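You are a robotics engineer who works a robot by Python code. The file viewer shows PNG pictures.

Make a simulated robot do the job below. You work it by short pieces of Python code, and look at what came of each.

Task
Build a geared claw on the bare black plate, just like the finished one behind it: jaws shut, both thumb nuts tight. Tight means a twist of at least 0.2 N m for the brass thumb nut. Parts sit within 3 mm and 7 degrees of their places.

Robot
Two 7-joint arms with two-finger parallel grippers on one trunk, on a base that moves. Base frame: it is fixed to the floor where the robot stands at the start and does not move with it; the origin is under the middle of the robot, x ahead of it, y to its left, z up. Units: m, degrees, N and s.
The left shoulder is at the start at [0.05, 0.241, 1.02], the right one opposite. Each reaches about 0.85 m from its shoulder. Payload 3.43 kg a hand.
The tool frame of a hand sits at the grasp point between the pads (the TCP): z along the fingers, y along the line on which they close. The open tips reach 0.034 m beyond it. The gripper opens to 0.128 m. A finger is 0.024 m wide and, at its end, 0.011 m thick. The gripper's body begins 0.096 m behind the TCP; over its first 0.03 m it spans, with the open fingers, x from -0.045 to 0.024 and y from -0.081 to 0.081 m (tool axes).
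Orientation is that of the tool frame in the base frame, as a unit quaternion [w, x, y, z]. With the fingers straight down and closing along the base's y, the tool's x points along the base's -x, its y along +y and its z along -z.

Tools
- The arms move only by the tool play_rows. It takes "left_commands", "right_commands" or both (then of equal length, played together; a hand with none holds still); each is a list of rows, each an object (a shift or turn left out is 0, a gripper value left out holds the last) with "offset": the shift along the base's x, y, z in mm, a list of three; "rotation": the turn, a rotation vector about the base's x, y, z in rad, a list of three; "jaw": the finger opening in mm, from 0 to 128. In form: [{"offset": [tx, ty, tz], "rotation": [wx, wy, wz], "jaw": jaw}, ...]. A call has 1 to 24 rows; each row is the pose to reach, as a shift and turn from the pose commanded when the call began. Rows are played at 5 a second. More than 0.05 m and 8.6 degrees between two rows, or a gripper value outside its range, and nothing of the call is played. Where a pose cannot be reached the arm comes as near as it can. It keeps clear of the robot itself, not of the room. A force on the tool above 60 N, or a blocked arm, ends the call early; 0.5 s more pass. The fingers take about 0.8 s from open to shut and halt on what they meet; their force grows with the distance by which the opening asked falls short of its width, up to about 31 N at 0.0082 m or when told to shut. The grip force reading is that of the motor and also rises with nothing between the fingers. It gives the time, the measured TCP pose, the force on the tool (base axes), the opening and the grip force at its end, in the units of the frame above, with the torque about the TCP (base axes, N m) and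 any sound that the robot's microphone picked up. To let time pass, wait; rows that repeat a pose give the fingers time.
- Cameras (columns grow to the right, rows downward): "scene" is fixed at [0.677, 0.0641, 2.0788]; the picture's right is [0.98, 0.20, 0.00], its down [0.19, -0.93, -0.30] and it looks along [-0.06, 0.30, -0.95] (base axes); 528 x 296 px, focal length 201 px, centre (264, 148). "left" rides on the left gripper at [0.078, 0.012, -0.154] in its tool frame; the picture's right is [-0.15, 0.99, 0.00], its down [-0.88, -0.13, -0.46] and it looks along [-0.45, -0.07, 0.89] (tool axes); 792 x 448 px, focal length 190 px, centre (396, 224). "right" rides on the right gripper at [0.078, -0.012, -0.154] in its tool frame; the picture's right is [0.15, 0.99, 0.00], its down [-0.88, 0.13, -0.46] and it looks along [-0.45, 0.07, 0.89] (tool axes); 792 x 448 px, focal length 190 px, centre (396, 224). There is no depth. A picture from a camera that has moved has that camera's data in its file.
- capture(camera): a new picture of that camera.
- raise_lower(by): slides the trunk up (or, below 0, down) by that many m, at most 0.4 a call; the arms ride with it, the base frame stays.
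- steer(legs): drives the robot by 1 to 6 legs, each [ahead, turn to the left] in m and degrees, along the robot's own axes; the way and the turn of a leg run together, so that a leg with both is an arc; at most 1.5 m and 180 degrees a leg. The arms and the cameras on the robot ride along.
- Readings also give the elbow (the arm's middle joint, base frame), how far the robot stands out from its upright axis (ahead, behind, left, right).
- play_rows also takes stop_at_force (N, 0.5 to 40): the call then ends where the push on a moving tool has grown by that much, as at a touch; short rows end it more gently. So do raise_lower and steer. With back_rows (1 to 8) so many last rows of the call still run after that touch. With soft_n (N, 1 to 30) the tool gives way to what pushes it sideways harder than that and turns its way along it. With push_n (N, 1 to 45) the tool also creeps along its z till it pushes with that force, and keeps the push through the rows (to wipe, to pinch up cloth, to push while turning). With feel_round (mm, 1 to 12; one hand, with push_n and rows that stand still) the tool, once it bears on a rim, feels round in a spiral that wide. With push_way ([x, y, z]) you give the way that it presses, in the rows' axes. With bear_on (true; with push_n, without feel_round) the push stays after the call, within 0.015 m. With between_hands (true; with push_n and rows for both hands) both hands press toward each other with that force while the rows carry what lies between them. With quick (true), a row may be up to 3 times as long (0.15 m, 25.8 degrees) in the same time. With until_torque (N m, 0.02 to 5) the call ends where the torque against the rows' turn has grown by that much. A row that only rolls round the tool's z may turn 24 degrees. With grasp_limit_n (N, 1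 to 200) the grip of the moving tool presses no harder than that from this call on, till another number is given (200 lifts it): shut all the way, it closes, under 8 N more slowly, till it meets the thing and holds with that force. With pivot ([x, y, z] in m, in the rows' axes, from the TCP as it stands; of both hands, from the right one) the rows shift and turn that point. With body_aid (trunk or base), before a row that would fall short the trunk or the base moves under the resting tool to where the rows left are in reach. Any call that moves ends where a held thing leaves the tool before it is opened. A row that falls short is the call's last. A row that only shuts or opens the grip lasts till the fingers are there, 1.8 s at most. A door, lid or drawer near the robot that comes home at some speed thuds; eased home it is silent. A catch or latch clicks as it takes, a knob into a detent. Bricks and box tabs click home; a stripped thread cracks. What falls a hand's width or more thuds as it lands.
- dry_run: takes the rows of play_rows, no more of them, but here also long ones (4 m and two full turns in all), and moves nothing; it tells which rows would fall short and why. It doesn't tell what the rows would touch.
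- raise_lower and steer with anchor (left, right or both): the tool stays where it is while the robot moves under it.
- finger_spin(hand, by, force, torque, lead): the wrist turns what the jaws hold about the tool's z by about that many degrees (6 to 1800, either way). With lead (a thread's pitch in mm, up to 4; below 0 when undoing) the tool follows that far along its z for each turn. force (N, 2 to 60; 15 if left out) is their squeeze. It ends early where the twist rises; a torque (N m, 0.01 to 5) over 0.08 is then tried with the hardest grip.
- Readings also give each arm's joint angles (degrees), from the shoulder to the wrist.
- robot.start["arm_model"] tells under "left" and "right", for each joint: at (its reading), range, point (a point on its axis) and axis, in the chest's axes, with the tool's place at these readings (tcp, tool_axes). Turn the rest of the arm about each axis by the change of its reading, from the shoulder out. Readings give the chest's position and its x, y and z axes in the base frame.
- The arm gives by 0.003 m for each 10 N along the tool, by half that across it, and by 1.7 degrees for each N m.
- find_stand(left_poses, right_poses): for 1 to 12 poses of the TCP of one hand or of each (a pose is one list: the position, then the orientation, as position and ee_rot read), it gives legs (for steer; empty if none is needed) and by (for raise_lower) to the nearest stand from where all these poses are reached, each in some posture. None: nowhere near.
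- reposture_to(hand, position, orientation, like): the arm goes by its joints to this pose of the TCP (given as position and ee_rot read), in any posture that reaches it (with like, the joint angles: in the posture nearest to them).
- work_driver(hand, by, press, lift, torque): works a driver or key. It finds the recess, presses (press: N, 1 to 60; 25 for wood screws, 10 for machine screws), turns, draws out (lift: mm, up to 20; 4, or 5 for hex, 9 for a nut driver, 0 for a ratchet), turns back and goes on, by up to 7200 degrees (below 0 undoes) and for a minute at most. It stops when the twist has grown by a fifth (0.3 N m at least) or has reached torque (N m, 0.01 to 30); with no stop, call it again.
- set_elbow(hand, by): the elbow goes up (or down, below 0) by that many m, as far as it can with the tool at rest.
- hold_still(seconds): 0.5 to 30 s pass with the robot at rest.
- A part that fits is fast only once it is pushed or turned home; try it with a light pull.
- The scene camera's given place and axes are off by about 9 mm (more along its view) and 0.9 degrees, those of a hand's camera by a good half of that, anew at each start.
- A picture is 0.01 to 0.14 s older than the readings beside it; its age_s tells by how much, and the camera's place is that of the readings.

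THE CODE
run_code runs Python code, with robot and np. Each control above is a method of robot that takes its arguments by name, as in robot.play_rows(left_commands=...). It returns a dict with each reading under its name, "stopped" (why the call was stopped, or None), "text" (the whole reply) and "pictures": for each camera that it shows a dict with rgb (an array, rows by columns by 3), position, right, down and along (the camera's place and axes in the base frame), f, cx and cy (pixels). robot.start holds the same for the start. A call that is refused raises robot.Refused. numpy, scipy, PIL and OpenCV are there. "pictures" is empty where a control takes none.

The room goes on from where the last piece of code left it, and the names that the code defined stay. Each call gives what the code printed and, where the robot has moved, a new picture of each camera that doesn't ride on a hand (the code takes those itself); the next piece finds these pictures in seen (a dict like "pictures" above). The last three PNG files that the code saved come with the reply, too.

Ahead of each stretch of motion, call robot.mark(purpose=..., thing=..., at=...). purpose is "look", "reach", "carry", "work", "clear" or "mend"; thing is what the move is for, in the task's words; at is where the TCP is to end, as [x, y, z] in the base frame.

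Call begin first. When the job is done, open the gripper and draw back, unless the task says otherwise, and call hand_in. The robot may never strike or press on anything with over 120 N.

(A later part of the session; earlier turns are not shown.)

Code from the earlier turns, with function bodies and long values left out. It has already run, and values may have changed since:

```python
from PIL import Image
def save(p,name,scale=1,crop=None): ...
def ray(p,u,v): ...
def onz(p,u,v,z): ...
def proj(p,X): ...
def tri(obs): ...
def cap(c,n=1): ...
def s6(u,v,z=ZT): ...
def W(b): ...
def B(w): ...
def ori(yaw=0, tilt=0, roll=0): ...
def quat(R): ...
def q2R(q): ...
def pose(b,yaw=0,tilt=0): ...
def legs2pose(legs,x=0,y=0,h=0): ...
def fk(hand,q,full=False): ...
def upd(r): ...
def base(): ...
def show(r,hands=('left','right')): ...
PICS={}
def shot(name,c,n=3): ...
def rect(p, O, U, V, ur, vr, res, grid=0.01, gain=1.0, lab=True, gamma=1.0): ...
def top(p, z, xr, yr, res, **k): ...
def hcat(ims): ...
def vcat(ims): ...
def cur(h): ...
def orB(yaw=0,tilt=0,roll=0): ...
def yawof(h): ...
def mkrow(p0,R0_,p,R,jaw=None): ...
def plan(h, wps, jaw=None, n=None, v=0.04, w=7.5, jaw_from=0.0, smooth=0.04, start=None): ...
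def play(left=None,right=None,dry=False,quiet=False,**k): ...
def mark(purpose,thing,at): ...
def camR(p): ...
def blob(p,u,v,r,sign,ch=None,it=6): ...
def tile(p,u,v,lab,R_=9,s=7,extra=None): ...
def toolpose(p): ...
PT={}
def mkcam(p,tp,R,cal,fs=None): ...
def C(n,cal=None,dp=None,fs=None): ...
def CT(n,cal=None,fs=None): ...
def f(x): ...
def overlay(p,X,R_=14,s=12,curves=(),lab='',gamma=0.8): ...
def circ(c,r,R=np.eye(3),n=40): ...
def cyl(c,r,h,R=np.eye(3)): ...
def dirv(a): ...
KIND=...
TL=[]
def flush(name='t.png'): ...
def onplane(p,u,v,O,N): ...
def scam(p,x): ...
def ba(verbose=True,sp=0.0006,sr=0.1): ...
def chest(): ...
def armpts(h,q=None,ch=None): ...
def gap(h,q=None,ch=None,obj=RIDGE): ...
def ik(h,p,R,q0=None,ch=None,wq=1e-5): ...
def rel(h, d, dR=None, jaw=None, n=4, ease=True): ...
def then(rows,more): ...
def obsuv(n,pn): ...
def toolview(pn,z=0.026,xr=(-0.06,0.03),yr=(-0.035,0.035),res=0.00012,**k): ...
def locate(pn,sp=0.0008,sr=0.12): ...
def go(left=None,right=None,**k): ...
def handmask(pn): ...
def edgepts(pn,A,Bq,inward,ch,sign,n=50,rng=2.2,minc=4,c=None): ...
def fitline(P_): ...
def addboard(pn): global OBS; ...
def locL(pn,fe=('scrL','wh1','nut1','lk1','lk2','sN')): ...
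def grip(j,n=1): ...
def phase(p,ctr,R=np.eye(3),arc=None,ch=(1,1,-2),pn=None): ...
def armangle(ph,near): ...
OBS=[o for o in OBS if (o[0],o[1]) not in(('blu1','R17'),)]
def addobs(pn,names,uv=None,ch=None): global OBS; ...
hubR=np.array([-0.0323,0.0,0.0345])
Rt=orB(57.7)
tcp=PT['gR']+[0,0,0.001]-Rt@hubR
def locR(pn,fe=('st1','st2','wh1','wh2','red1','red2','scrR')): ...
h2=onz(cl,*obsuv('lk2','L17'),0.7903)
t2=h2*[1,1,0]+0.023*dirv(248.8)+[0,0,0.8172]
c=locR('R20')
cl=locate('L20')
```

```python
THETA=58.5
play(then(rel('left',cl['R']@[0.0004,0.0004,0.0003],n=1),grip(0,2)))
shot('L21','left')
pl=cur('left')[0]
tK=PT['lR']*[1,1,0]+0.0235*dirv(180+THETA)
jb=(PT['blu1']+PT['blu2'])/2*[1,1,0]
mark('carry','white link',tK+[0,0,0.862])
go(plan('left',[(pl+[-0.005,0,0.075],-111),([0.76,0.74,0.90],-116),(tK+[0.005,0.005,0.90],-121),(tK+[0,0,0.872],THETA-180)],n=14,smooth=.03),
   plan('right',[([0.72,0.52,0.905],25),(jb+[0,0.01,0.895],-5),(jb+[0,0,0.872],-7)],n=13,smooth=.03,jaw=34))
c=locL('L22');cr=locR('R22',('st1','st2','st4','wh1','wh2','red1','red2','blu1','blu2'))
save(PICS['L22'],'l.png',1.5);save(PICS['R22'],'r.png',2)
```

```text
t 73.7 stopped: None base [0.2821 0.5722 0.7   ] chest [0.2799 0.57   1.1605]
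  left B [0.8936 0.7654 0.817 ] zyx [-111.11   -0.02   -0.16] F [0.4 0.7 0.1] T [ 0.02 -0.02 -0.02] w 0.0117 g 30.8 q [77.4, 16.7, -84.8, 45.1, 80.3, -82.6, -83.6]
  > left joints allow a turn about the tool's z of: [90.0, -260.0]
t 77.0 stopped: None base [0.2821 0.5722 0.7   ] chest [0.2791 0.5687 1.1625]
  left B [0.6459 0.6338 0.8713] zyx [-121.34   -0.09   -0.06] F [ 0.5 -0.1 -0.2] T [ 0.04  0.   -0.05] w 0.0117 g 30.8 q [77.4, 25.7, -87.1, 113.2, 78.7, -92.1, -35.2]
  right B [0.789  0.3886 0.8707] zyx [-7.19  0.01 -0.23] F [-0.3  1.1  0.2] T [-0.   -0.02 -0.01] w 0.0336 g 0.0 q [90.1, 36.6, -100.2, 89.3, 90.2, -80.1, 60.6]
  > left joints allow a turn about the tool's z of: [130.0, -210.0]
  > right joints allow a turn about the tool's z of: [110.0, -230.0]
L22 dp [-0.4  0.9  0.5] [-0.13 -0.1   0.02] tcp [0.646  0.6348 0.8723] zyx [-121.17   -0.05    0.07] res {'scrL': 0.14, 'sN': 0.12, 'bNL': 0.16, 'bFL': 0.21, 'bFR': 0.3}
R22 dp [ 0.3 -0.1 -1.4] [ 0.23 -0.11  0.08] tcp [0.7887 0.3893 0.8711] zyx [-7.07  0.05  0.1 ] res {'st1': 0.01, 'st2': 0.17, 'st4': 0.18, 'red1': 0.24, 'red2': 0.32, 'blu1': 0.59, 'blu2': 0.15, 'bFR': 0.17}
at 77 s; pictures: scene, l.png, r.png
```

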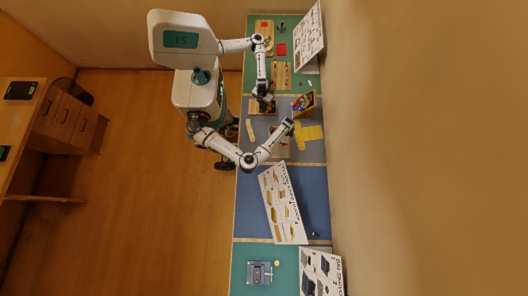

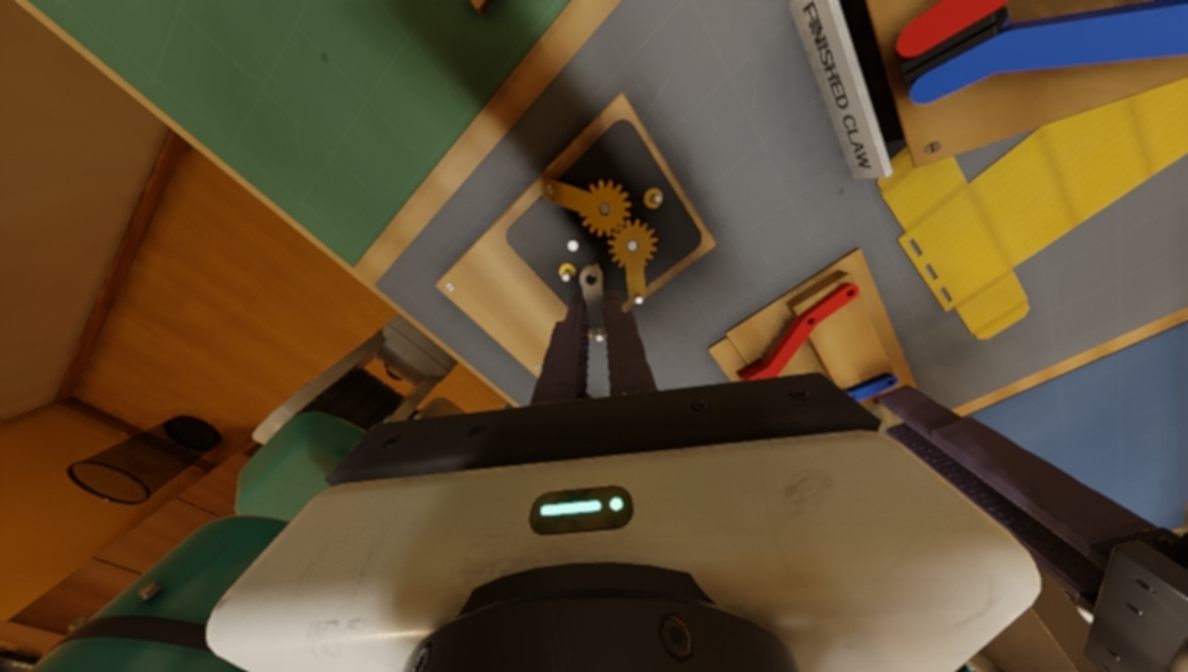

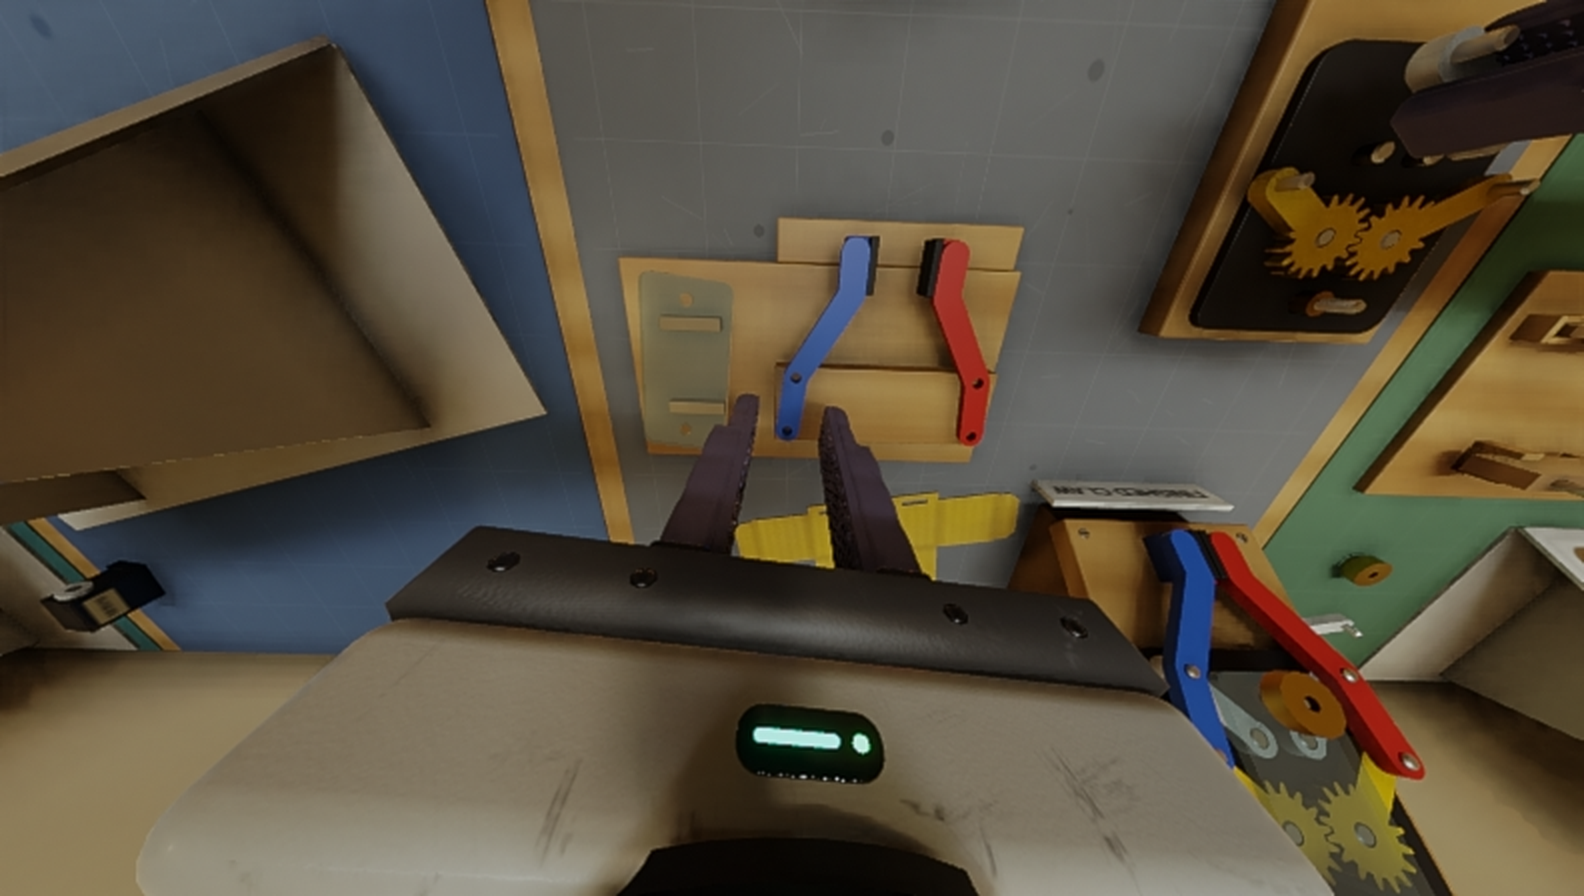

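```python
KIND['gL']=KIND['gR']=(1,.004,[0,0,1])
addobs('L22',['gL','gR','lL','sF','sN','st3']);addobs('R22',['gL','gR','nut1'])
addobs('R22',['blu1','blu2'],ch=[-1,0,1]);addobs('R22',['red1','red2'],ch=[1,-1.5,0])
KIND['eR']=KIND['eL']=KIND['fR']=KIND['fL']=(1,.003,[0,0,1])
addobs('L22',['eR'],(639/1.5*2,300/1.5*2));addobs('R20',['eR'],2*proj(C('R20'),[.673,.6165,.8145]))
addobs('R22',['cv2'],(686,300));addobs('R22',['cv1'],(686,429));addobs('R10',['cv1'],(676,249));addobs('R10',['cv2'],(805,223));addobs('R9',['cv1'],(914,499));addobs('R9',['cv2'],(1007,509));addobs('R9',['wh2','st4'])
flush('f.png');ba();c=locate('L22')
def holetool(pn,x,z,r=4.5,ch=None,y=0):
    ct=CT(pn);uv=blob(PICS[pn],*proj(ct,[x,y,z]),r,-1,ch);return onz(ct,*uv,z)
print(holetool('L21',.0235,.0268),holetool('L22',.0235,.0268))
hcat([toolview(n,z=.0268,xr=(-.03,.06),yr=(-.03,.03),res=.00012,grid=.005,gamma=.8) for n in('L21','L22')]).save('t.png')
robot.capture(camera='right');
```

```text
rms 0.436 finger 0.322 [0.0113 0.0014] [1.     0.9998]
left [-2.91 -1.78 -8.01] [0.03 0.29 0.09] sd [0.32 0.22 0.53] [0.04 0.06 0.04]
right [ 0.55  1.01 -1.98] [ 0.19  0.4  -0.6 ] sd [0.3  0.22 0.51] [0.05 0.05 0.04]
bad [('blu1', 'R22', array([ 1.2, -8.6])), ('st4', 'R9', array([ 0.8, -1.9]))]
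bFL [0.7434 0.7265 0.7995]; bFR [0.7438 0.6027 0.7995]; bNL [0.544  0.7258 0.7996]; bNR [0.5444 0.6024 0.7998]; blu1 [0.8073 0.3879 0.8113]; blu2 [0.7722 0.3926 0.8114]; cv1 [0.8129 0.3217 0.8002]; cv2 [0.7323 0.3298 0.8019]; eR [0.6717 0.6138 0.8247]; gL [0.692  0.6808 0.8144]; gR [0.692  0.6482 0.815 ]; hubA [0.5712 1.0434 0.7909]; hubB [0.969  0.1706 0.7912]; lL [0.6579 0.6764 0.8146]; lR [0.6579 0.6523 0.8147]; lk1 [0.9998 0.8575 0.7908]; lk2 [0.901  0.7874 0.7906]; nut1 [0.9228 0.8656 0.7966]; nut2 [0.6414 0.9391 0.8048]; red1 [0.8063 0.5039 0.8112]; red2 [0.7722 0.4993 0.8109]; sF [0.7221 0.6644 0.8312]; sN [0.6419 0.6644 0.8315]; scrL [0.5538 0.7161 0.8014]; scrR [0.554  0.6121 0.8015]; st1 [0.6243 0.5313 0.783 ]; st2 [0.6532 0.4349 0.7829]; st3 [0.6064 0.8688 0.7829]; st4 [0.6972 0.3693 0.7829]; wh1 [0.5475 0.5335 0.8062]; wh2 [0.5837 0.4138 0.8062]
L22 dp [-0.7  0.6  0.2] [-0.05 -0.14 -0.02] tcp [0.6458 0.6346 0.872 ] zyx [-121.21    0.04    0.06] res {'scrL': 0.15, 'bNL': 0.1, 'bFL': 0.06, 'bFR': 0.17, 'gL': 0.12, 'gR': 0.05, 'lL': 0.04, 'sF': 0.13, 'sN': 0.1, 'st3': 0.05, 'eR': 0.01}
[ 0.023  -0.0002  0.0268] [ 0.0229 -0.      0.0268]
at 77 s; pictures: f.png, t.png
```

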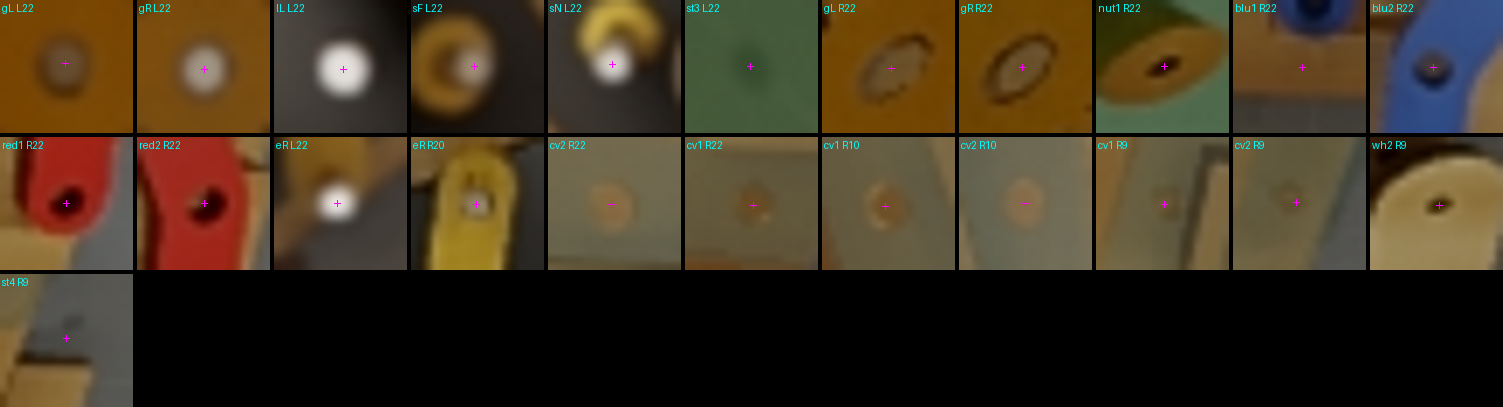

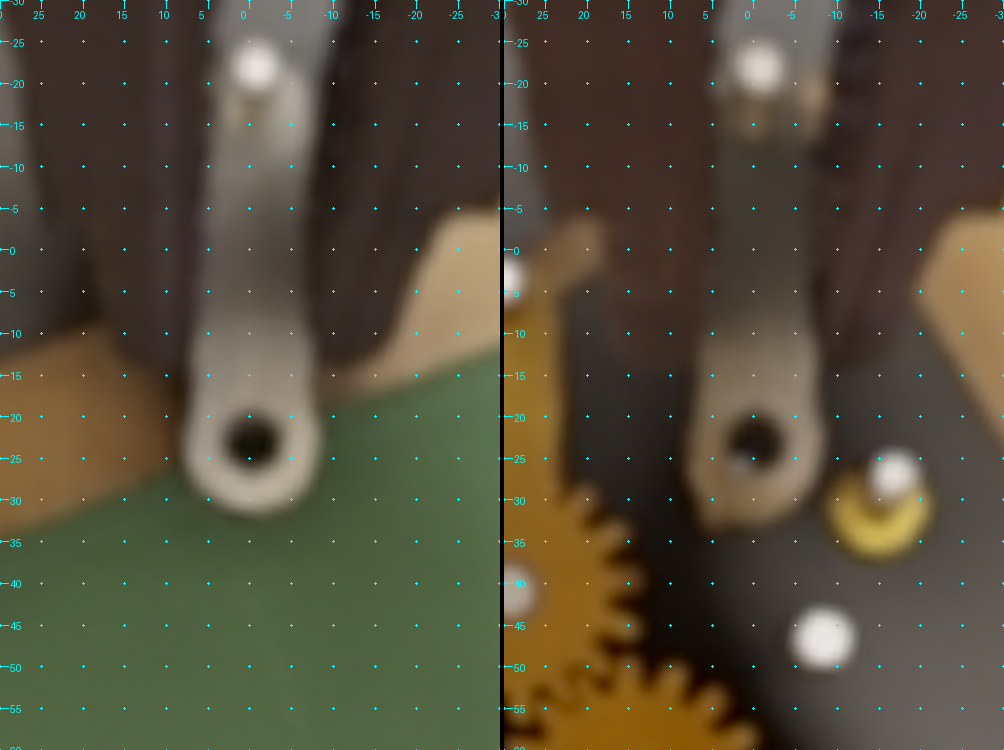

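```python
OBS=[o for o in OBS if (o[0],o[1]) not in(('blu1','R22'),('red2','R22'),('red2','R20')) and o[1]!='R9']
THETA=58.8
holeK=np.array([0.0230,-0.0001,0.0345]);Rt=orB(THETA-180)
tcp=PT['lR']+[0,0,0.003]-Rt@holeK
mark('carry','white link',tcp-[0,0,0.011])
go(rel('left',tcp-c['tcp'],Rt@c['R'].T,n=4))
FL=('gL','gR','lL','sF','sN','st3','scrL')
c=locL('L23',FL);e=c['tcp']+c['R']@holeK-PT['lR'];print(e)
def insert(h,e,depth=0.009,f=5):
    rows=then(rel(h,[-e[0],-e[1],min(0,0.001-e[2])],n=2,ease=False),rel(h,[0,0,-depth-min(e[2],0.001)],n=11,ease=False))
    return play(**{h:rows},stop_at_force=f)
if np.hypot(*e[:2])<0.002:
    insert('left',e,0.0085)
    c=locL('L24',FL);print(c['tcp']+c['R']@holeK-PT['lR'])
    hcat([toolview(n,z=.0268,xr=(-.03,.06),yr=(-.03,.04),res=.00015,gamma=.8) for n in('L23','L24')]).save('t.png')
```

```text
t 78.1 stopped: None base [0.2821 0.5722 0.7   ] chest [0.2791 0.5688 1.1625]
  left B [0.6473 0.6304 0.8521] zyx [-121.34   -0.09   -0.06] F [ 0.4 -0.4  0.1] T [0.   0.01 0.05] w 0.0117 g 31.2 q [75.5, 25.0, -88.7, 111.8, 76.1, -90.4, -35.6]
  > left joints allow a turn about the tool's z of: [140.0, -210.0]
L23 dp [-0.4  0.9  0.8] [0.02 0.01 0.13] tcp [0.6469 0.6313 0.8519] zyx [-121.23   -0.02   -0.07] res {'gL': 0.09, 'gR': 0.1, 'lL': 0.02, 'sF': 0.04, 'sN': 0.1, 'st3': 0.1, 'scrL': 0.07, 'bNL': 0.18, 'bFL': 0.24, 'bFR': 0.39}
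[ 0.0007 -0.0013  0.0027]
t 80.9 stopped: None base [0.2821 0.5722 0.7   ] chest [0.2791 0.5688 1.1625]
  left B [0.6459 0.6329 0.8414] zyx [-121.34   -0.09   -0.06] F [-0.  -0.2 -0.3] T [-0.02  0.01  0.02] w 0.0117 g 30.9 q [74.5, 25.2, -89.5, 111.6, 74.8, -89.5, -35.8]
  > left joints allow a turn about the tool's z of: [140.0, -220.0]
L24 dp [-0.5  0.9  0.7] [-0.08 -0.1   0.16] tcp [0.646  0.6325 0.8421] zyx [-121.2    -0.07    0.08] res {'gL': 0.19, 'gR': 0.03, 'lL': 0.45, 'sF': 0.28, 'sN': 0.37, 'st3': 0.07, 'scrL': 0.11, 'bNR': 0.65, 'bNL': 0.13, 'bFL': 0.06, 'bFR': 0.2}
[-0.0001 -0.0001 -0.0072]
at 81 s; pictures: scene, t.png
```

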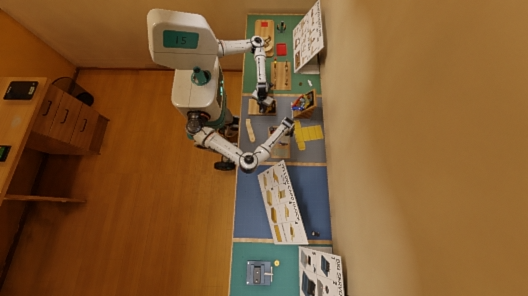

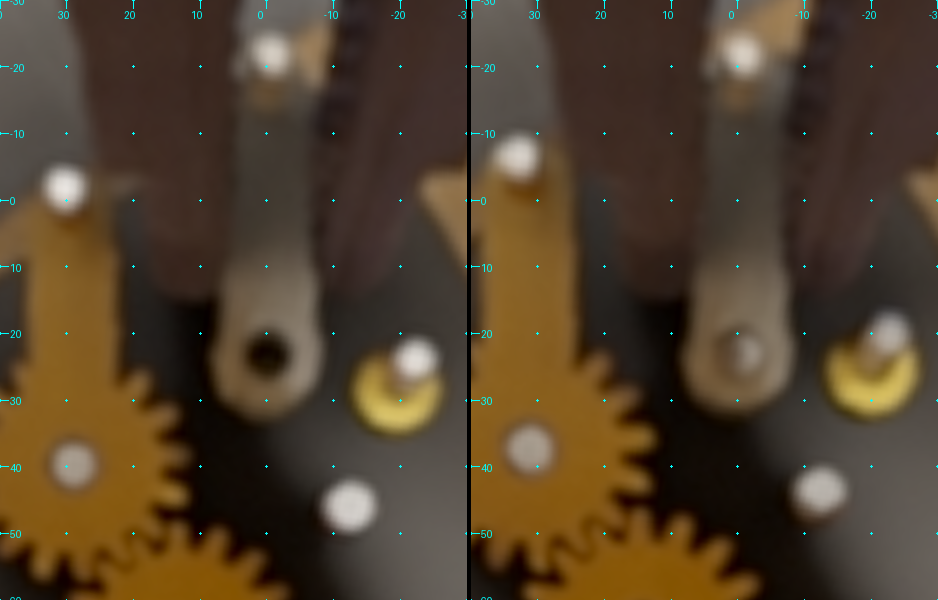

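```python
mark('clear','white link',c['tcp']+[0,0,0.05])
go(then(then(rel('left',[0,0,-0.0008],n=1),grip(20,1)),rel('left',[0,0,0.052],jaw=20,n=3)))
c=locL('L25',FL)
ims=[top(C(n),0.805,(0.745,0.825),(0.365,0.445),0.0002,gamma=.8) for n in('R22','R10','R5','R3')]
ims2=[top(C(n),0.805,(0.745,0.825),(0.46,0.54),0.0002,gamma=.8) for n in('R22','R4','R17','L22')]
vcat([hcat(ims),hcat(ims2)]).save('t.png')
top(c,0.8145,(0.62,0.74),(0.595,0.735),0.00016,gamma=.8).save('l.png')
```

```text
t 82.8 stopped: None base [0.2821 0.5722 0.7   ] chest [0.2802 0.5699 1.1588]
  left B [0.6461 0.6321 0.8927] zyx [-121.34   -0.16    0.03] F [ 0.  -0.4  0. ] T [-0.03  0.02 -0.01] w 0.0194 g 0.1 q [80.5, 25.3, -85.8, 113.6, 82.2, -93.5, -34.4]
  > left joints allow a turn about the tool's z of: [130.0, -210.0]
L25 dp [-0.4 -0.9 -0.1] [-0.01  0.02 -0.  ] tcp [0.646  0.6326 0.8932] zyx [-121.29   -0.07    0.06] res {'gL': 0.3, 'gR': 0.09, 'lL': 0.02, 'sF': 0.08, 'sN': 0.16, 'st3': 0.14, 'scrL': 0.11, 'bNR': 0.22, 'bNL': 0.18, 'bFL': 0.67, 'bFR': 0.25}
at 83 s; pictures: scene, t.png, l.png
```

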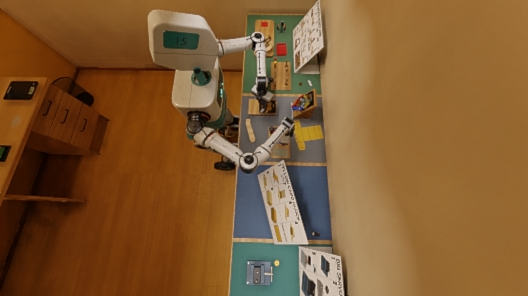

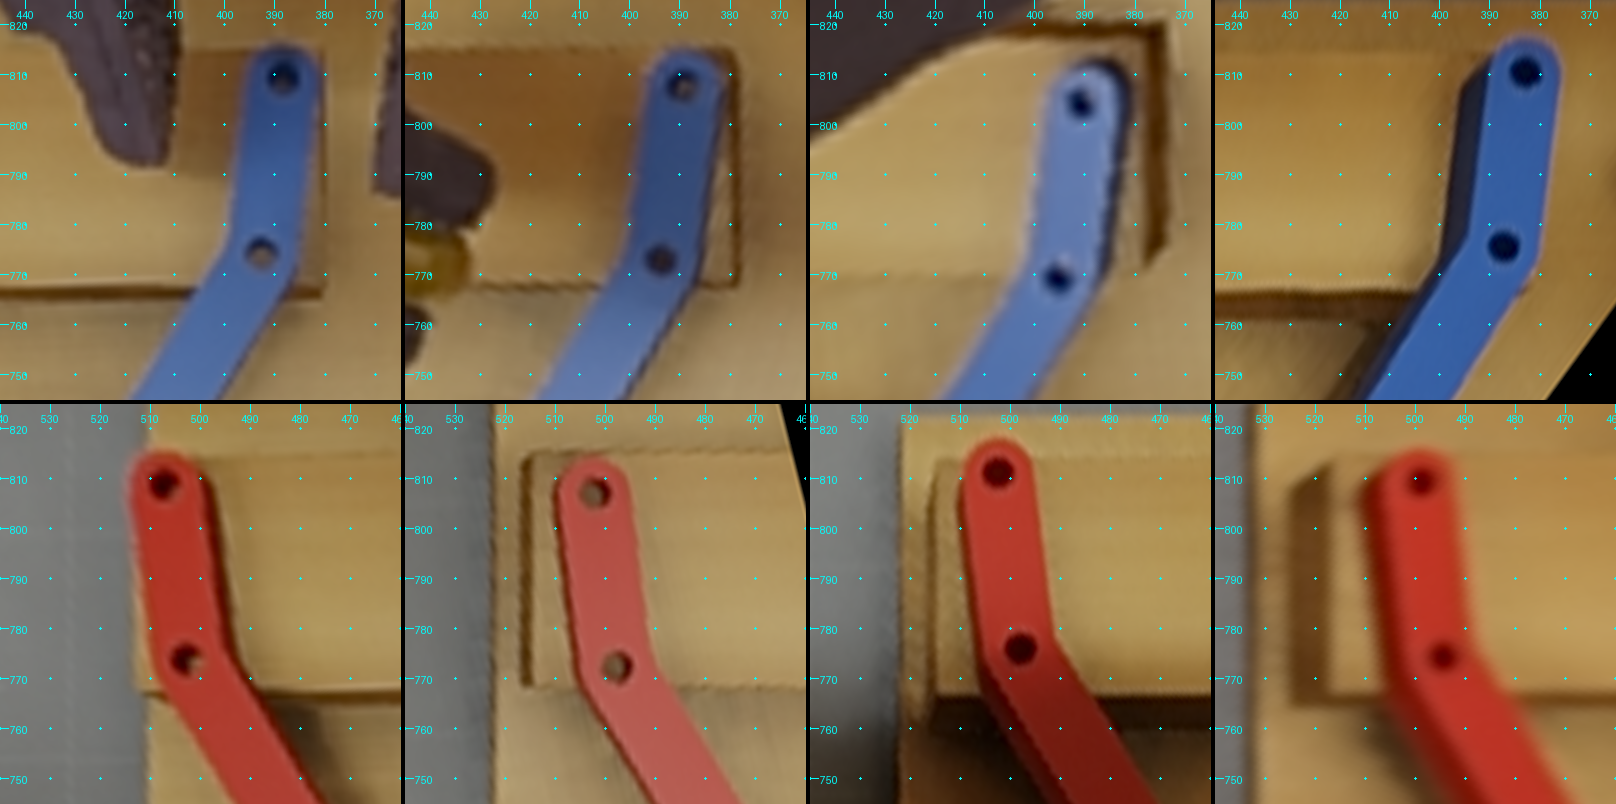

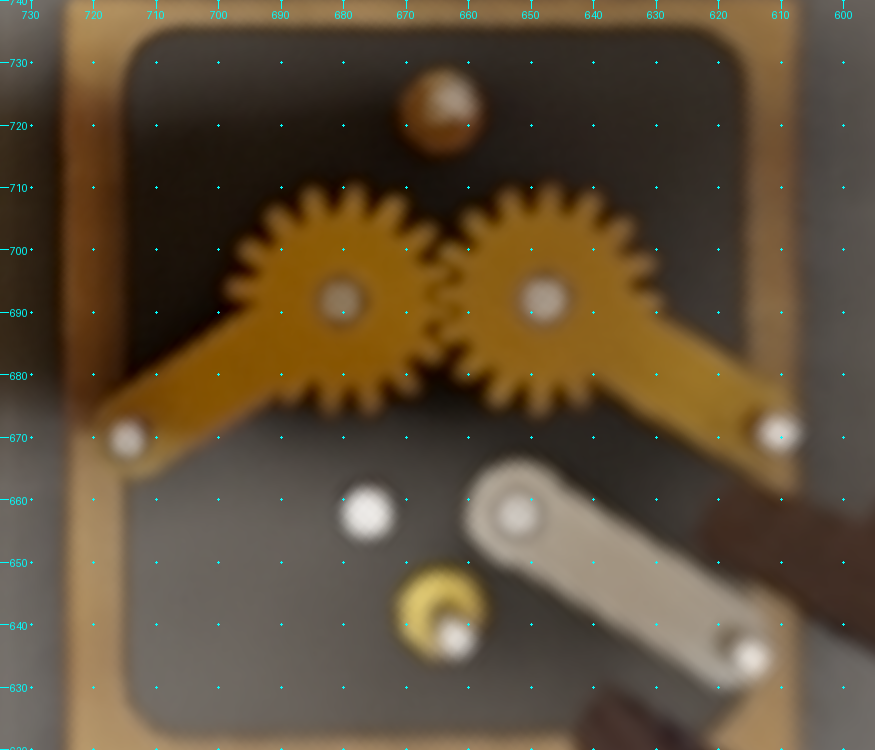

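```python
PT['eL']=onz(c,*proj(c,[.6697,.7147,.8145]),.825);PT['fR']=onz(c,*proj(c,[.6348,.615,.8145]),.825)
addobs('L25',['eR','eL','fR','lR'])
cr=C('R22');tj=np.array([0.7895,0.3902,0.8385])
mark('reach','blue jaw',tj)
go(plan('left',[([0.70,0.74,0.915],-100),([0.79,0.84,0.92],-75)],n=9,jaw=32),rel('right',tj-cr['tcp'],orB(-7.3)@cr['R'].T,jaw=25,n=5))
FJ=('st1','st2','st4','red1','gL','gR','nut1','cv2')
cr=locR('R26',FJ);addobs('R26',['eR','fR']);flush('f.png')
print([tri([(C(p),*obsuv(n,p)) for p in('L25','R26')]) for n in('eR','fR')])
toolview('R26',z=cr['tcp'][2]-0.811,xr=(-.035,.11),yr=(-.03,.05),res=.00016,gamma=.8).save('t.png')
```

```text
t 84.9 stopped: None base [0.282  0.5722 0.7   ] chest [0.28   0.5696 1.1623]
  left B [0.7924 0.8398 0.9201] zyx [-75.24  -0.06  -0.1 ] F [ 0.1  0.8 -0.6] T [-0.01 -0.01  0.  ] w 0.0314 g 0.0 q [82.4, 45.4, -79.9, 88.2, 84.6, -94.5, -34.0]
  right B [0.7901 0.3896 0.8389] zyx [-7.08  0.12 -0.23] F [-1.  -0.3  0.4] T [-0.   -0.01 -0.01] w 0.0248 g 0.1 q [86.6, 35.7, -101.0, 87.7, 87.7, -77.2, 60.4]
  > left joints allow a turn about the tool's z of: [130.0, -200.0]
  > right joints allow a turn about the tool's z of: [110.0, -230.0]
R26 dp [ 0.4 -0.1 -0.9] [ 0.14  0.23 -0.08] tcp [0.7893 0.3905 0.8387] zyx [-7.05  0.29 -0.01] res {'st1': 0.29, 'st2': 0.08, 'st4': 0.24, 'red1': 0.15, 'gL': 0.47, 'gR': 0.8, 'nut1': 0.69, 'cv2': 0.36, 'bFR': 0.54}
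Traceback (most recent call last):
  File "code46", line 9, in <module>
    print([tri([(C(p),*obsuv(n,p)) for p in('L25','R26')]) for n in('eR','fR')])
                       ~~~~~^^^^^
  File "code22", line 19, in obsuv
    def obsuv(n,pn): return [o[2:] for o in OBS if o[0]==n and o[1]==pn][0]
                            ~~~~~~~~~~~~~~~~~~~~~~~~~~~~~~~~~~~~~~~~~~~~^^^
IndexError: list index out of range
at 85 s; pictures: scene, f.png
```

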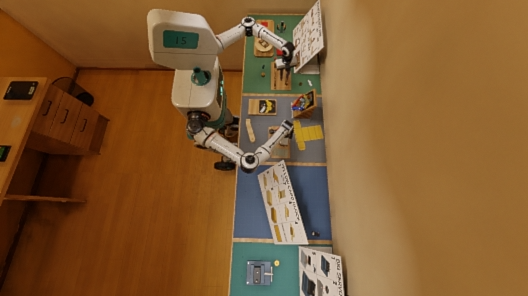

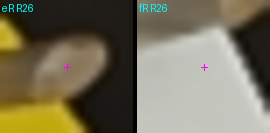

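```python
def pin(pn,X,z=0.8255,r=3.6,ch=[0,0,1]):
    c=C(pn);uv=blob(PICS[pn],*proj(c,X),r,1,ch);TL.append(tile(PICS[pn],*uv,pn));return onz(c,*uv,z)
for z in(0.824,0.8255,0.827):
    o=[]
    for n,b in(('eR','gR'),('eL','gL'),('fR','lR')):
        p=pin('L25',PT[n],z);d=(p-PT[b])[:2];o.append((n,np.round(p[:2],4),round(np.hypot(*d)*1000,1),round(np.degrees(np.arctan2(abs(d[1]),-d[0])),1)))
    print(z,o)
TL.clear()
hcat([toolview('R26',z=cr['tcp'][2]-0.811,xr=(-.035,.11),yr=(-.03,.06),res=.00018,gamma=.8),Image.fromarray(PICS['R26']['rgb'].astype(np.uint8))]).save('t.png')
robot.capture(camera='right');
```

```text
0.824 [('eR', array([0.6716, 0.6135]), np.float64(40.2), np.float64(59.6)), ('eL', array([0.6704, 0.7138]), np.float64(39.4), np.float64(56.8)), ('fR', array([0.6368, 0.6183]), np.float64(40.1), np.float64(58.2))]
0.8255 [('eR', array([0.6718, 0.614 ]), np.float64(39.7), np.float64(59.4)), ('eL', array([0.6706, 0.7136]), np.float64(39.2), np.float64(56.9)), ('fR', array([0.6372, 0.6187]), np.float64(39.5), np.float64(58.3))]
0.827 [('eR', array([0.6719, 0.6145]), np.float64(39.2), np.float64(59.2)), ('eL', array([0.6707, 0.7135]), np.float64(39.0), np.float64(57.0)), ('fR', array([0.6375, 0.6192]), np.float64(38.9), np.float64(58.3))]
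at 85 s; pictures: t.png
```

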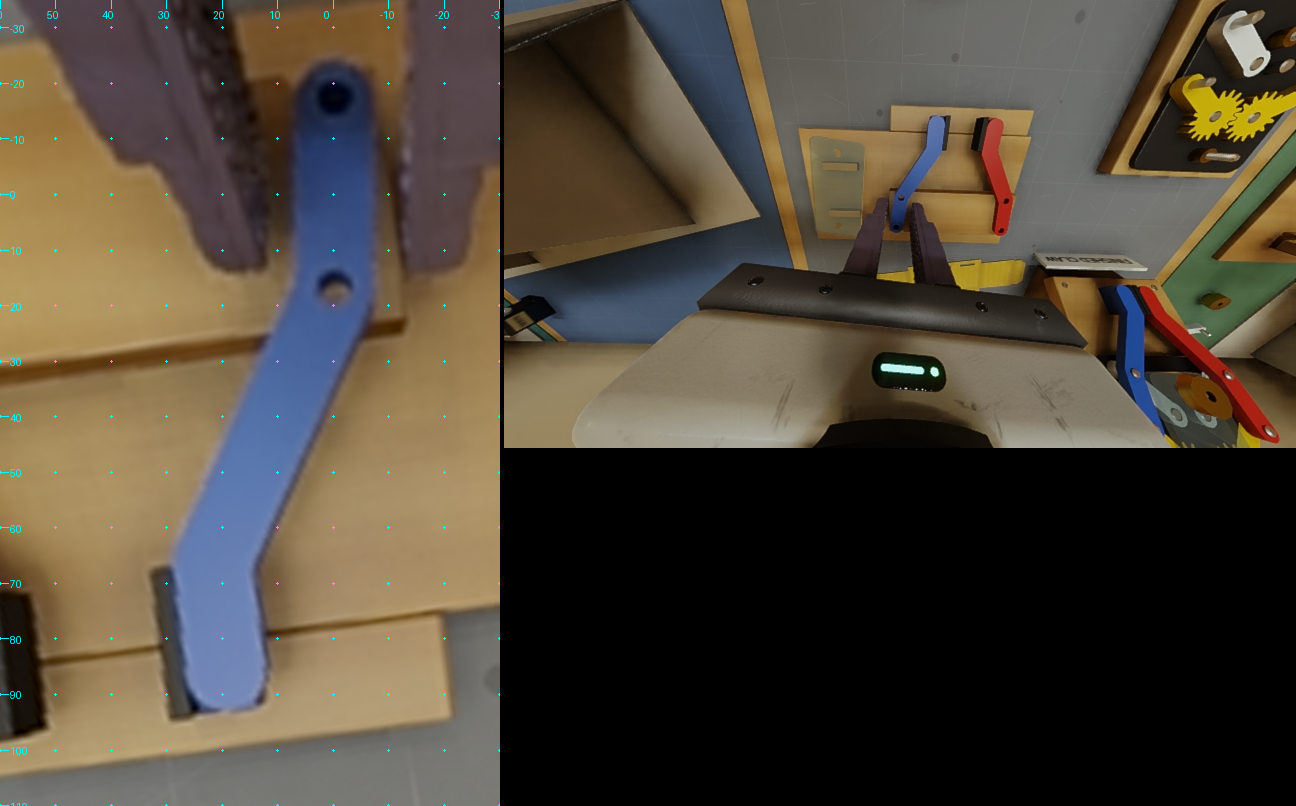

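```python
play(right=grip(0,2));shot('R27','right')
pr=cur('right')[0];mj=np.array([0.6543,0.616,0])
mark('carry','blue jaw',mj+[0,0,0.85])
go(right=plan('right',[(pr+[0,0.0,0.06],-7.2),(mj+[0.06,-0.08,0.90],-7.4),(mj+[0.03,-0.04,0.885],-7.5)],n=10,smooth=.025))
FR=('gL','gR','lL','lR','sN','sF','st1','scrL','scrR','wh1')
cr=locR('R28',FR)
def pinrep(pn,names,zs=(0.8245,)):
    out={}
    for z in zs:
        for n,b in (('eR','gR'),('eL','gL'),('fR','lR'),('fL','lL')):
            if n not in names: continue
            p=pin(pn,PT[n],z);d=(p-PT[b])[:2];out[n]=p;print(z,n,np.round(p[:2],4),round(np.hypot(*d)*1000,1),round(np.degrees(np.arctan2(abs(d[1]),-d[0])),1))
    return out
pp=pinrep('R28',('eR','eL','fR'));flush('f.png')
hcat([top(cr,0.8245,(0.62,0.74),(0.59,0.735),0.00016,gamma=.8),toolview('R27',z=.0277,xr=(-.03,.10),yr=(-.015,.04),res=.00017,gamma=.7),toolview('R28',z=.0277,xr=(-.03,.10),yr=(-.015,.04),res=.00017,gamma=.7)]).save('t.png')
```

```text
t 85.9 stopped: None base [0.2821 0.5722 0.7   ] chest [0.2801 0.5695 1.1623]
  right B [0.7903 0.3893 0.8389] zyx [-7.42  0.01 -0.34] F [0.  0.2 0.3] T [-0.02  0.   -0.03] w 0.0128 g 31.5 q [86.6, 35.7, -100.9, 87.6, 87.8, -77.2, 60.8]
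  > right joints allow a turn about the tool's z of: [110.0, -230.0]
t 88.4 stopped: None base [0.2821 0.5722 0.7   ] chest [0.2816 0.5701 1.1592]
  right B [0.6828 0.5766 0.884 ] zyx [-7.08  0.1   0.35] F [-0.4 -0.   0. ] T [-0.03  0.02  0.01] w 0.0128 g 31.0 q [92.2, 13.6, -99.4, 98.4, 90.8, -80.5, 92.5]
  > right joints allow a turn about the tool's z of: [80.0, -260.0]
R28 dp [-0.  -0.   0.5] [0.04 0.08 0.07] tcp [0.6846 0.5765 0.8844] zyx [-7.05 -0.04  0.56] res {'gL': 0.08, 'gR': 0.07, 'lL': 0.1, 'lR': 2.21, 'sN': 0.21, 'sF': 0.96, 'st1': 0.12, 'scrL': 0.15, 'scrR': 0.07, 'wh1': 0.03, 'bNR': 0.15, 'bNL': 0.1, 'bFL': 0.13, 'bFR': 1.16}
0.8245 eR [0.6716 0.6138] 39.9 59.4
0.8245 eL [0.6757 0.7206] 43.0 67.8
0.8245 fR [0.6372 0.6183] 39.9 58.6
at 88 s; pictures: scene, f.png, t.png
```

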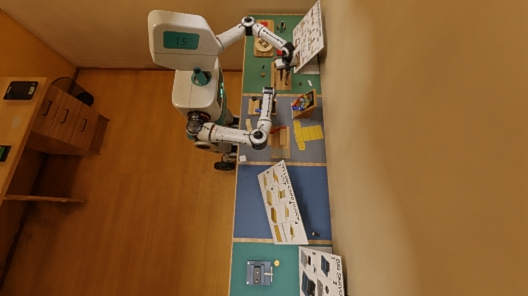

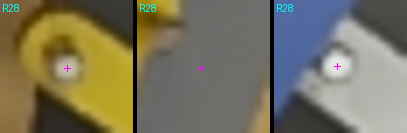

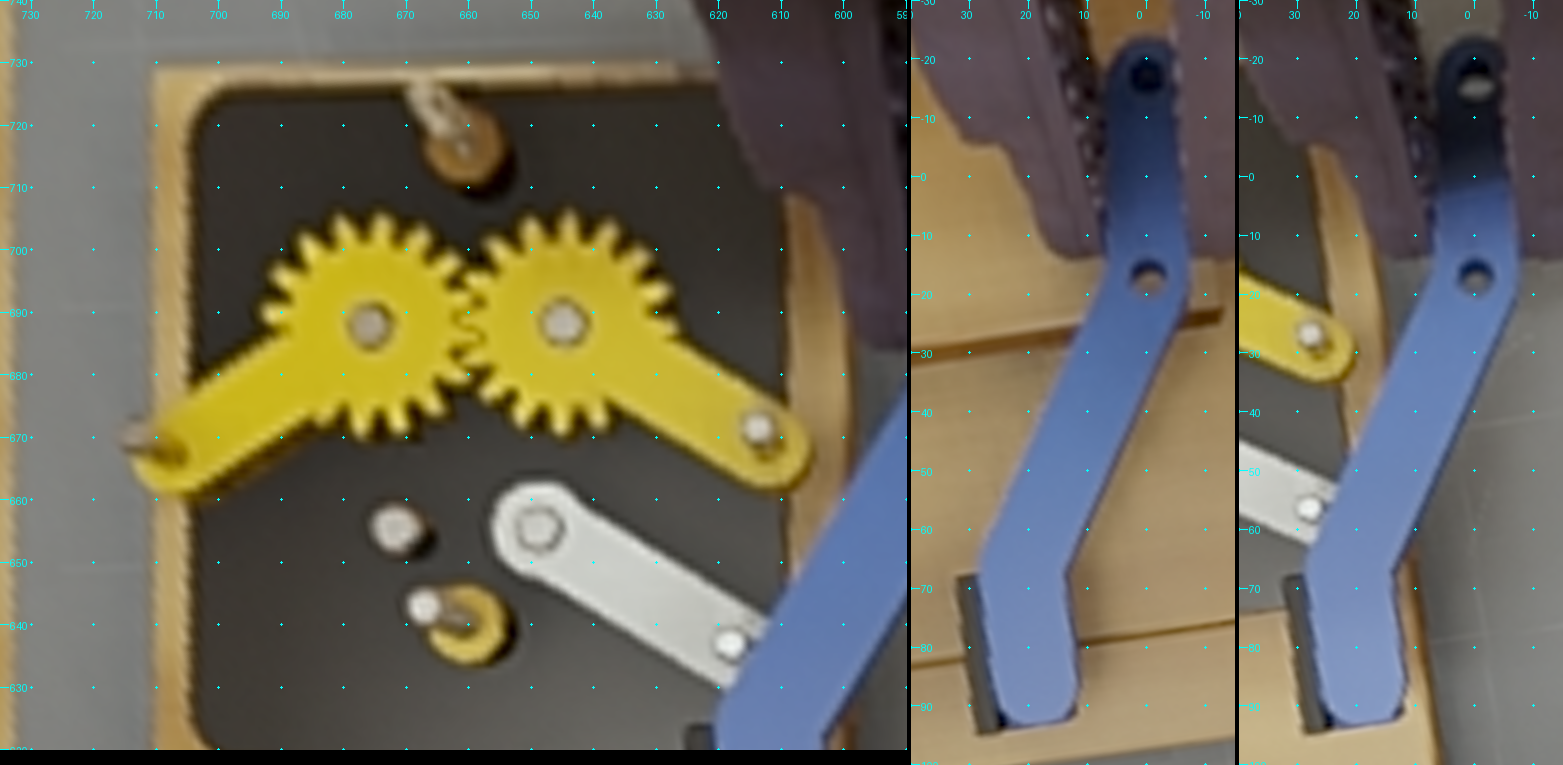

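```python
OBS=[o for o in OBS if (o[0],o[1]) not in(('lR','R28'),('sF','R28'),('bFR','R28')) and o[1]!='R26']
FR=('gL','gR','lL','sN','st1','scrL','scrR','wh1','st3')
mid=np.array([0.6544,0.61605,0.8245]);hJ=np.array([-0.00015,-0.0002,0.0357]);Rt=orB(-7.65)
tcp=mid+[0,0,0.003]-Rt@hJ
go(right=plan('right',[(tcp+[0.002,-0.003,0.012],Rt),(tcp,Rt)],n=6,smooth=.008,start=(cr['tcp'],cr['R'])))
cr=locR('R29',FR);e=cr['tcp']+cr['R']@hJ-mid;print(e)
if np.hypot(*e[:2])<0.0025:
    insert('right',e,0.0108)
    cr=locR('R30',FR);print(cr['tcp']+cr['R']@hJ-mid)
    hcat([toolview(n,z=.0277,xr=(-.03,.10),yr=(-.025,.07),res=.00017,gamma=.7) for n in('R29','R30')]).save('t.png')
```

```text
t 90.0 stopped: None base [0.2821 0.5722 0.7   ] chest [0.2816 0.57   1.1593]
  right B [0.6539 0.6156 0.8632] zyx [-8.11 -0.11 -0.12] F [0.2 0.2 0.6] T [-0.05  0.02  0.  ] w 0.0127 g 31.5 q [89.7, 6.0, -100.4, 97.1, 88.3, -79.9, 100.2]
  > right joints allow a turn about the tool's z of: [70.0, -270.0]
R29 dp [-0.7 -0.1 -1.3] [ 0.05  0.07 -0.03] tcp [0.6541 0.6171 0.864 ] zyx [-8.05 -0.19 -0.08] res {'gL': 0.2, 'lL': 0.1, 'sN': 0.04, 'st1': 0.05, 'scrL': 0.04, 'scrR': 0.06, 'wh1': 0.09, 'st3': 0.08, 'bNR': 0.24, 'bNL': 0.12}
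[-0.      0.0007  0.0038]
t 92.9 stopped: None base [0.2821 0.5722 0.7   ] chest [0.2815 0.5701 1.1593]
  right B [0.6533 0.6163 0.851 ] zyx [-7.99  0.23  0.  ] F [0.5 1.3 4.6] T [0.08 0.14 0.03] w 0.0127 g 30.9 q [88.2, 6.1, -101.3, 96.8, 87.0, -78.7, 100.1]
  > right joints allow a turn about the tool's z of: [70.0, -270.0]
R30 dp [-0.2  0.9 -0.4] [ 0.03 -0.06  0.08] tcp [0.6532 0.6165 0.8506] zyx [-8.01  0.17  0.18] res {'gL': 0.12, 'lL': 0.06, 'sN': 0.1, 'st1': 0.07, 'scrL': 0.05, 'scrR': 0.13, 'wh1': 0.03, 'st3': 0.16, 'bNR': 0.42, 'bNL': 0.03}
[-0.0012  0.0003 -0.0096]
at 93 s; pictures: scene, t.png
```

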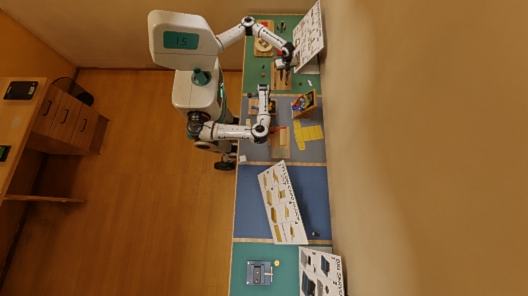

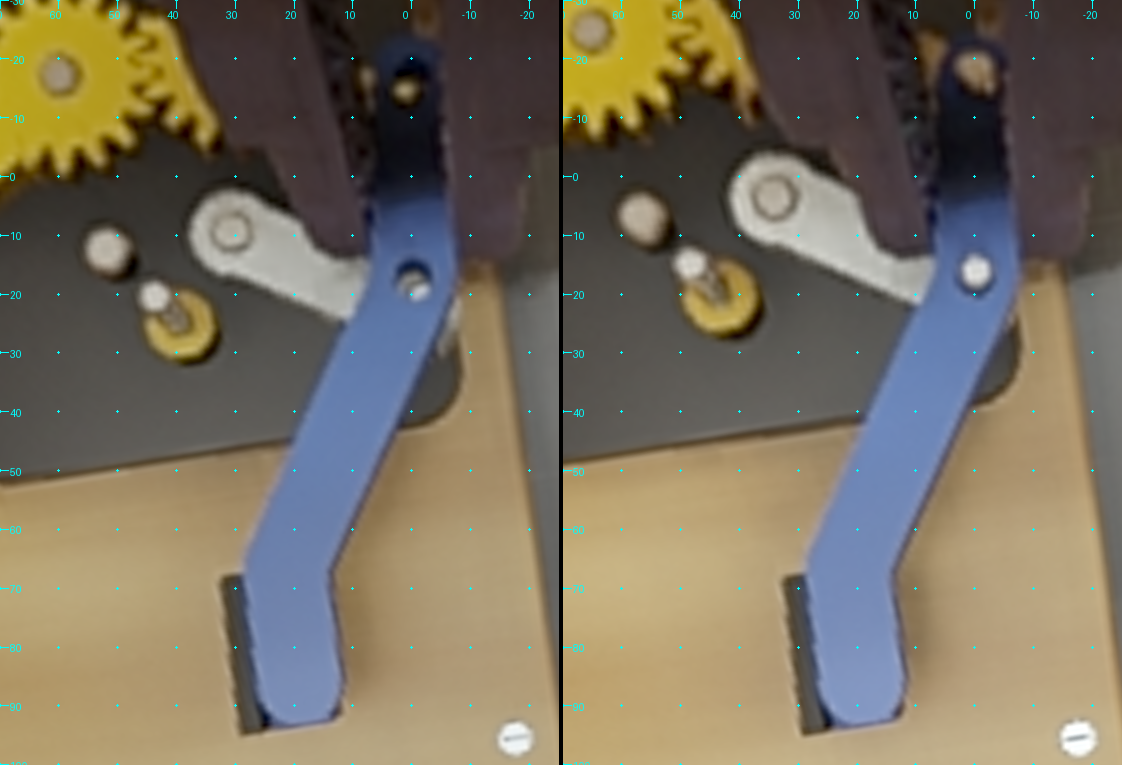

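```python
mark('reach','red jaw',[0.7892,0.5016,0.8385])
p0=cr['tcp']
rows=then(then(rel('right',[0,0,0.001],n=1,jaw=26),grip(26,1)),plan('right',[(p0+[0,0,0.04],-7),([0.77,0.51,0.89],6),([0.7892,0.5016,0.856],7.7)],n=9,smooth=.025,jaw=28,start=(p0,cr['R'])))
go(right=rows)
cr=locR('R31',('st1','st2','st4','gL','gR','cv2','cv1','wh1','wh2'))
hcat([toolview('R31',z=cr['tcp'][2]-0.811,xr=(-.035,.11),yr=(-.05,.03),res=.0002,gamma=.8),Image.fromarray(PICS['R31']['rgb'].astype(np.uint8)).resize((1188,672))]).save('t.png')
print(holetool('R31',.017,cr['tcp'][2]-0.811,3.5,[1,-1.2,0]),holetool('R31',-.017,cr['tcp'][2]-0.811,3.5,[1,-1.2,0]))
```

```text
t 95.7 stopped: None base [0.2821 0.5722 0.7   ] chest [0.2794 0.5706 1.1603]
  right B [0.7884 0.5004 0.8551] zyx [ 7.55 -0.32 -0.17] F [-0.8  0.1 -0.1] T [ 0.02 -0.04  0.03] w 0.0276 g 0.1 q [87.9, 19.7, -99.5, 81.2, 89.2, -79.7, 55.0]
  > right joints allow a turn about the tool's z of: [110.0, -220.0]
R31 dp [ 0.7 -0.2 -0.7] [-0.01  0.33  0.03] tcp [0.7893 0.5002 0.8554] zyx [ 7.59 -0.04 -0.22] res {'st1': 0.08, 'st2': 0.03, 'st4': 0.19, 'gL': 0.19, 'gR': 0.29, 'cv2': 1.01, 'cv1': 0.2, 'bFL': 0.49, 'bFR': 0.19}
[0.0174 0.0017 0.0444] [-0.0179  0.0019  0.0444]
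at 96 s; pictures: scene, t.png
```

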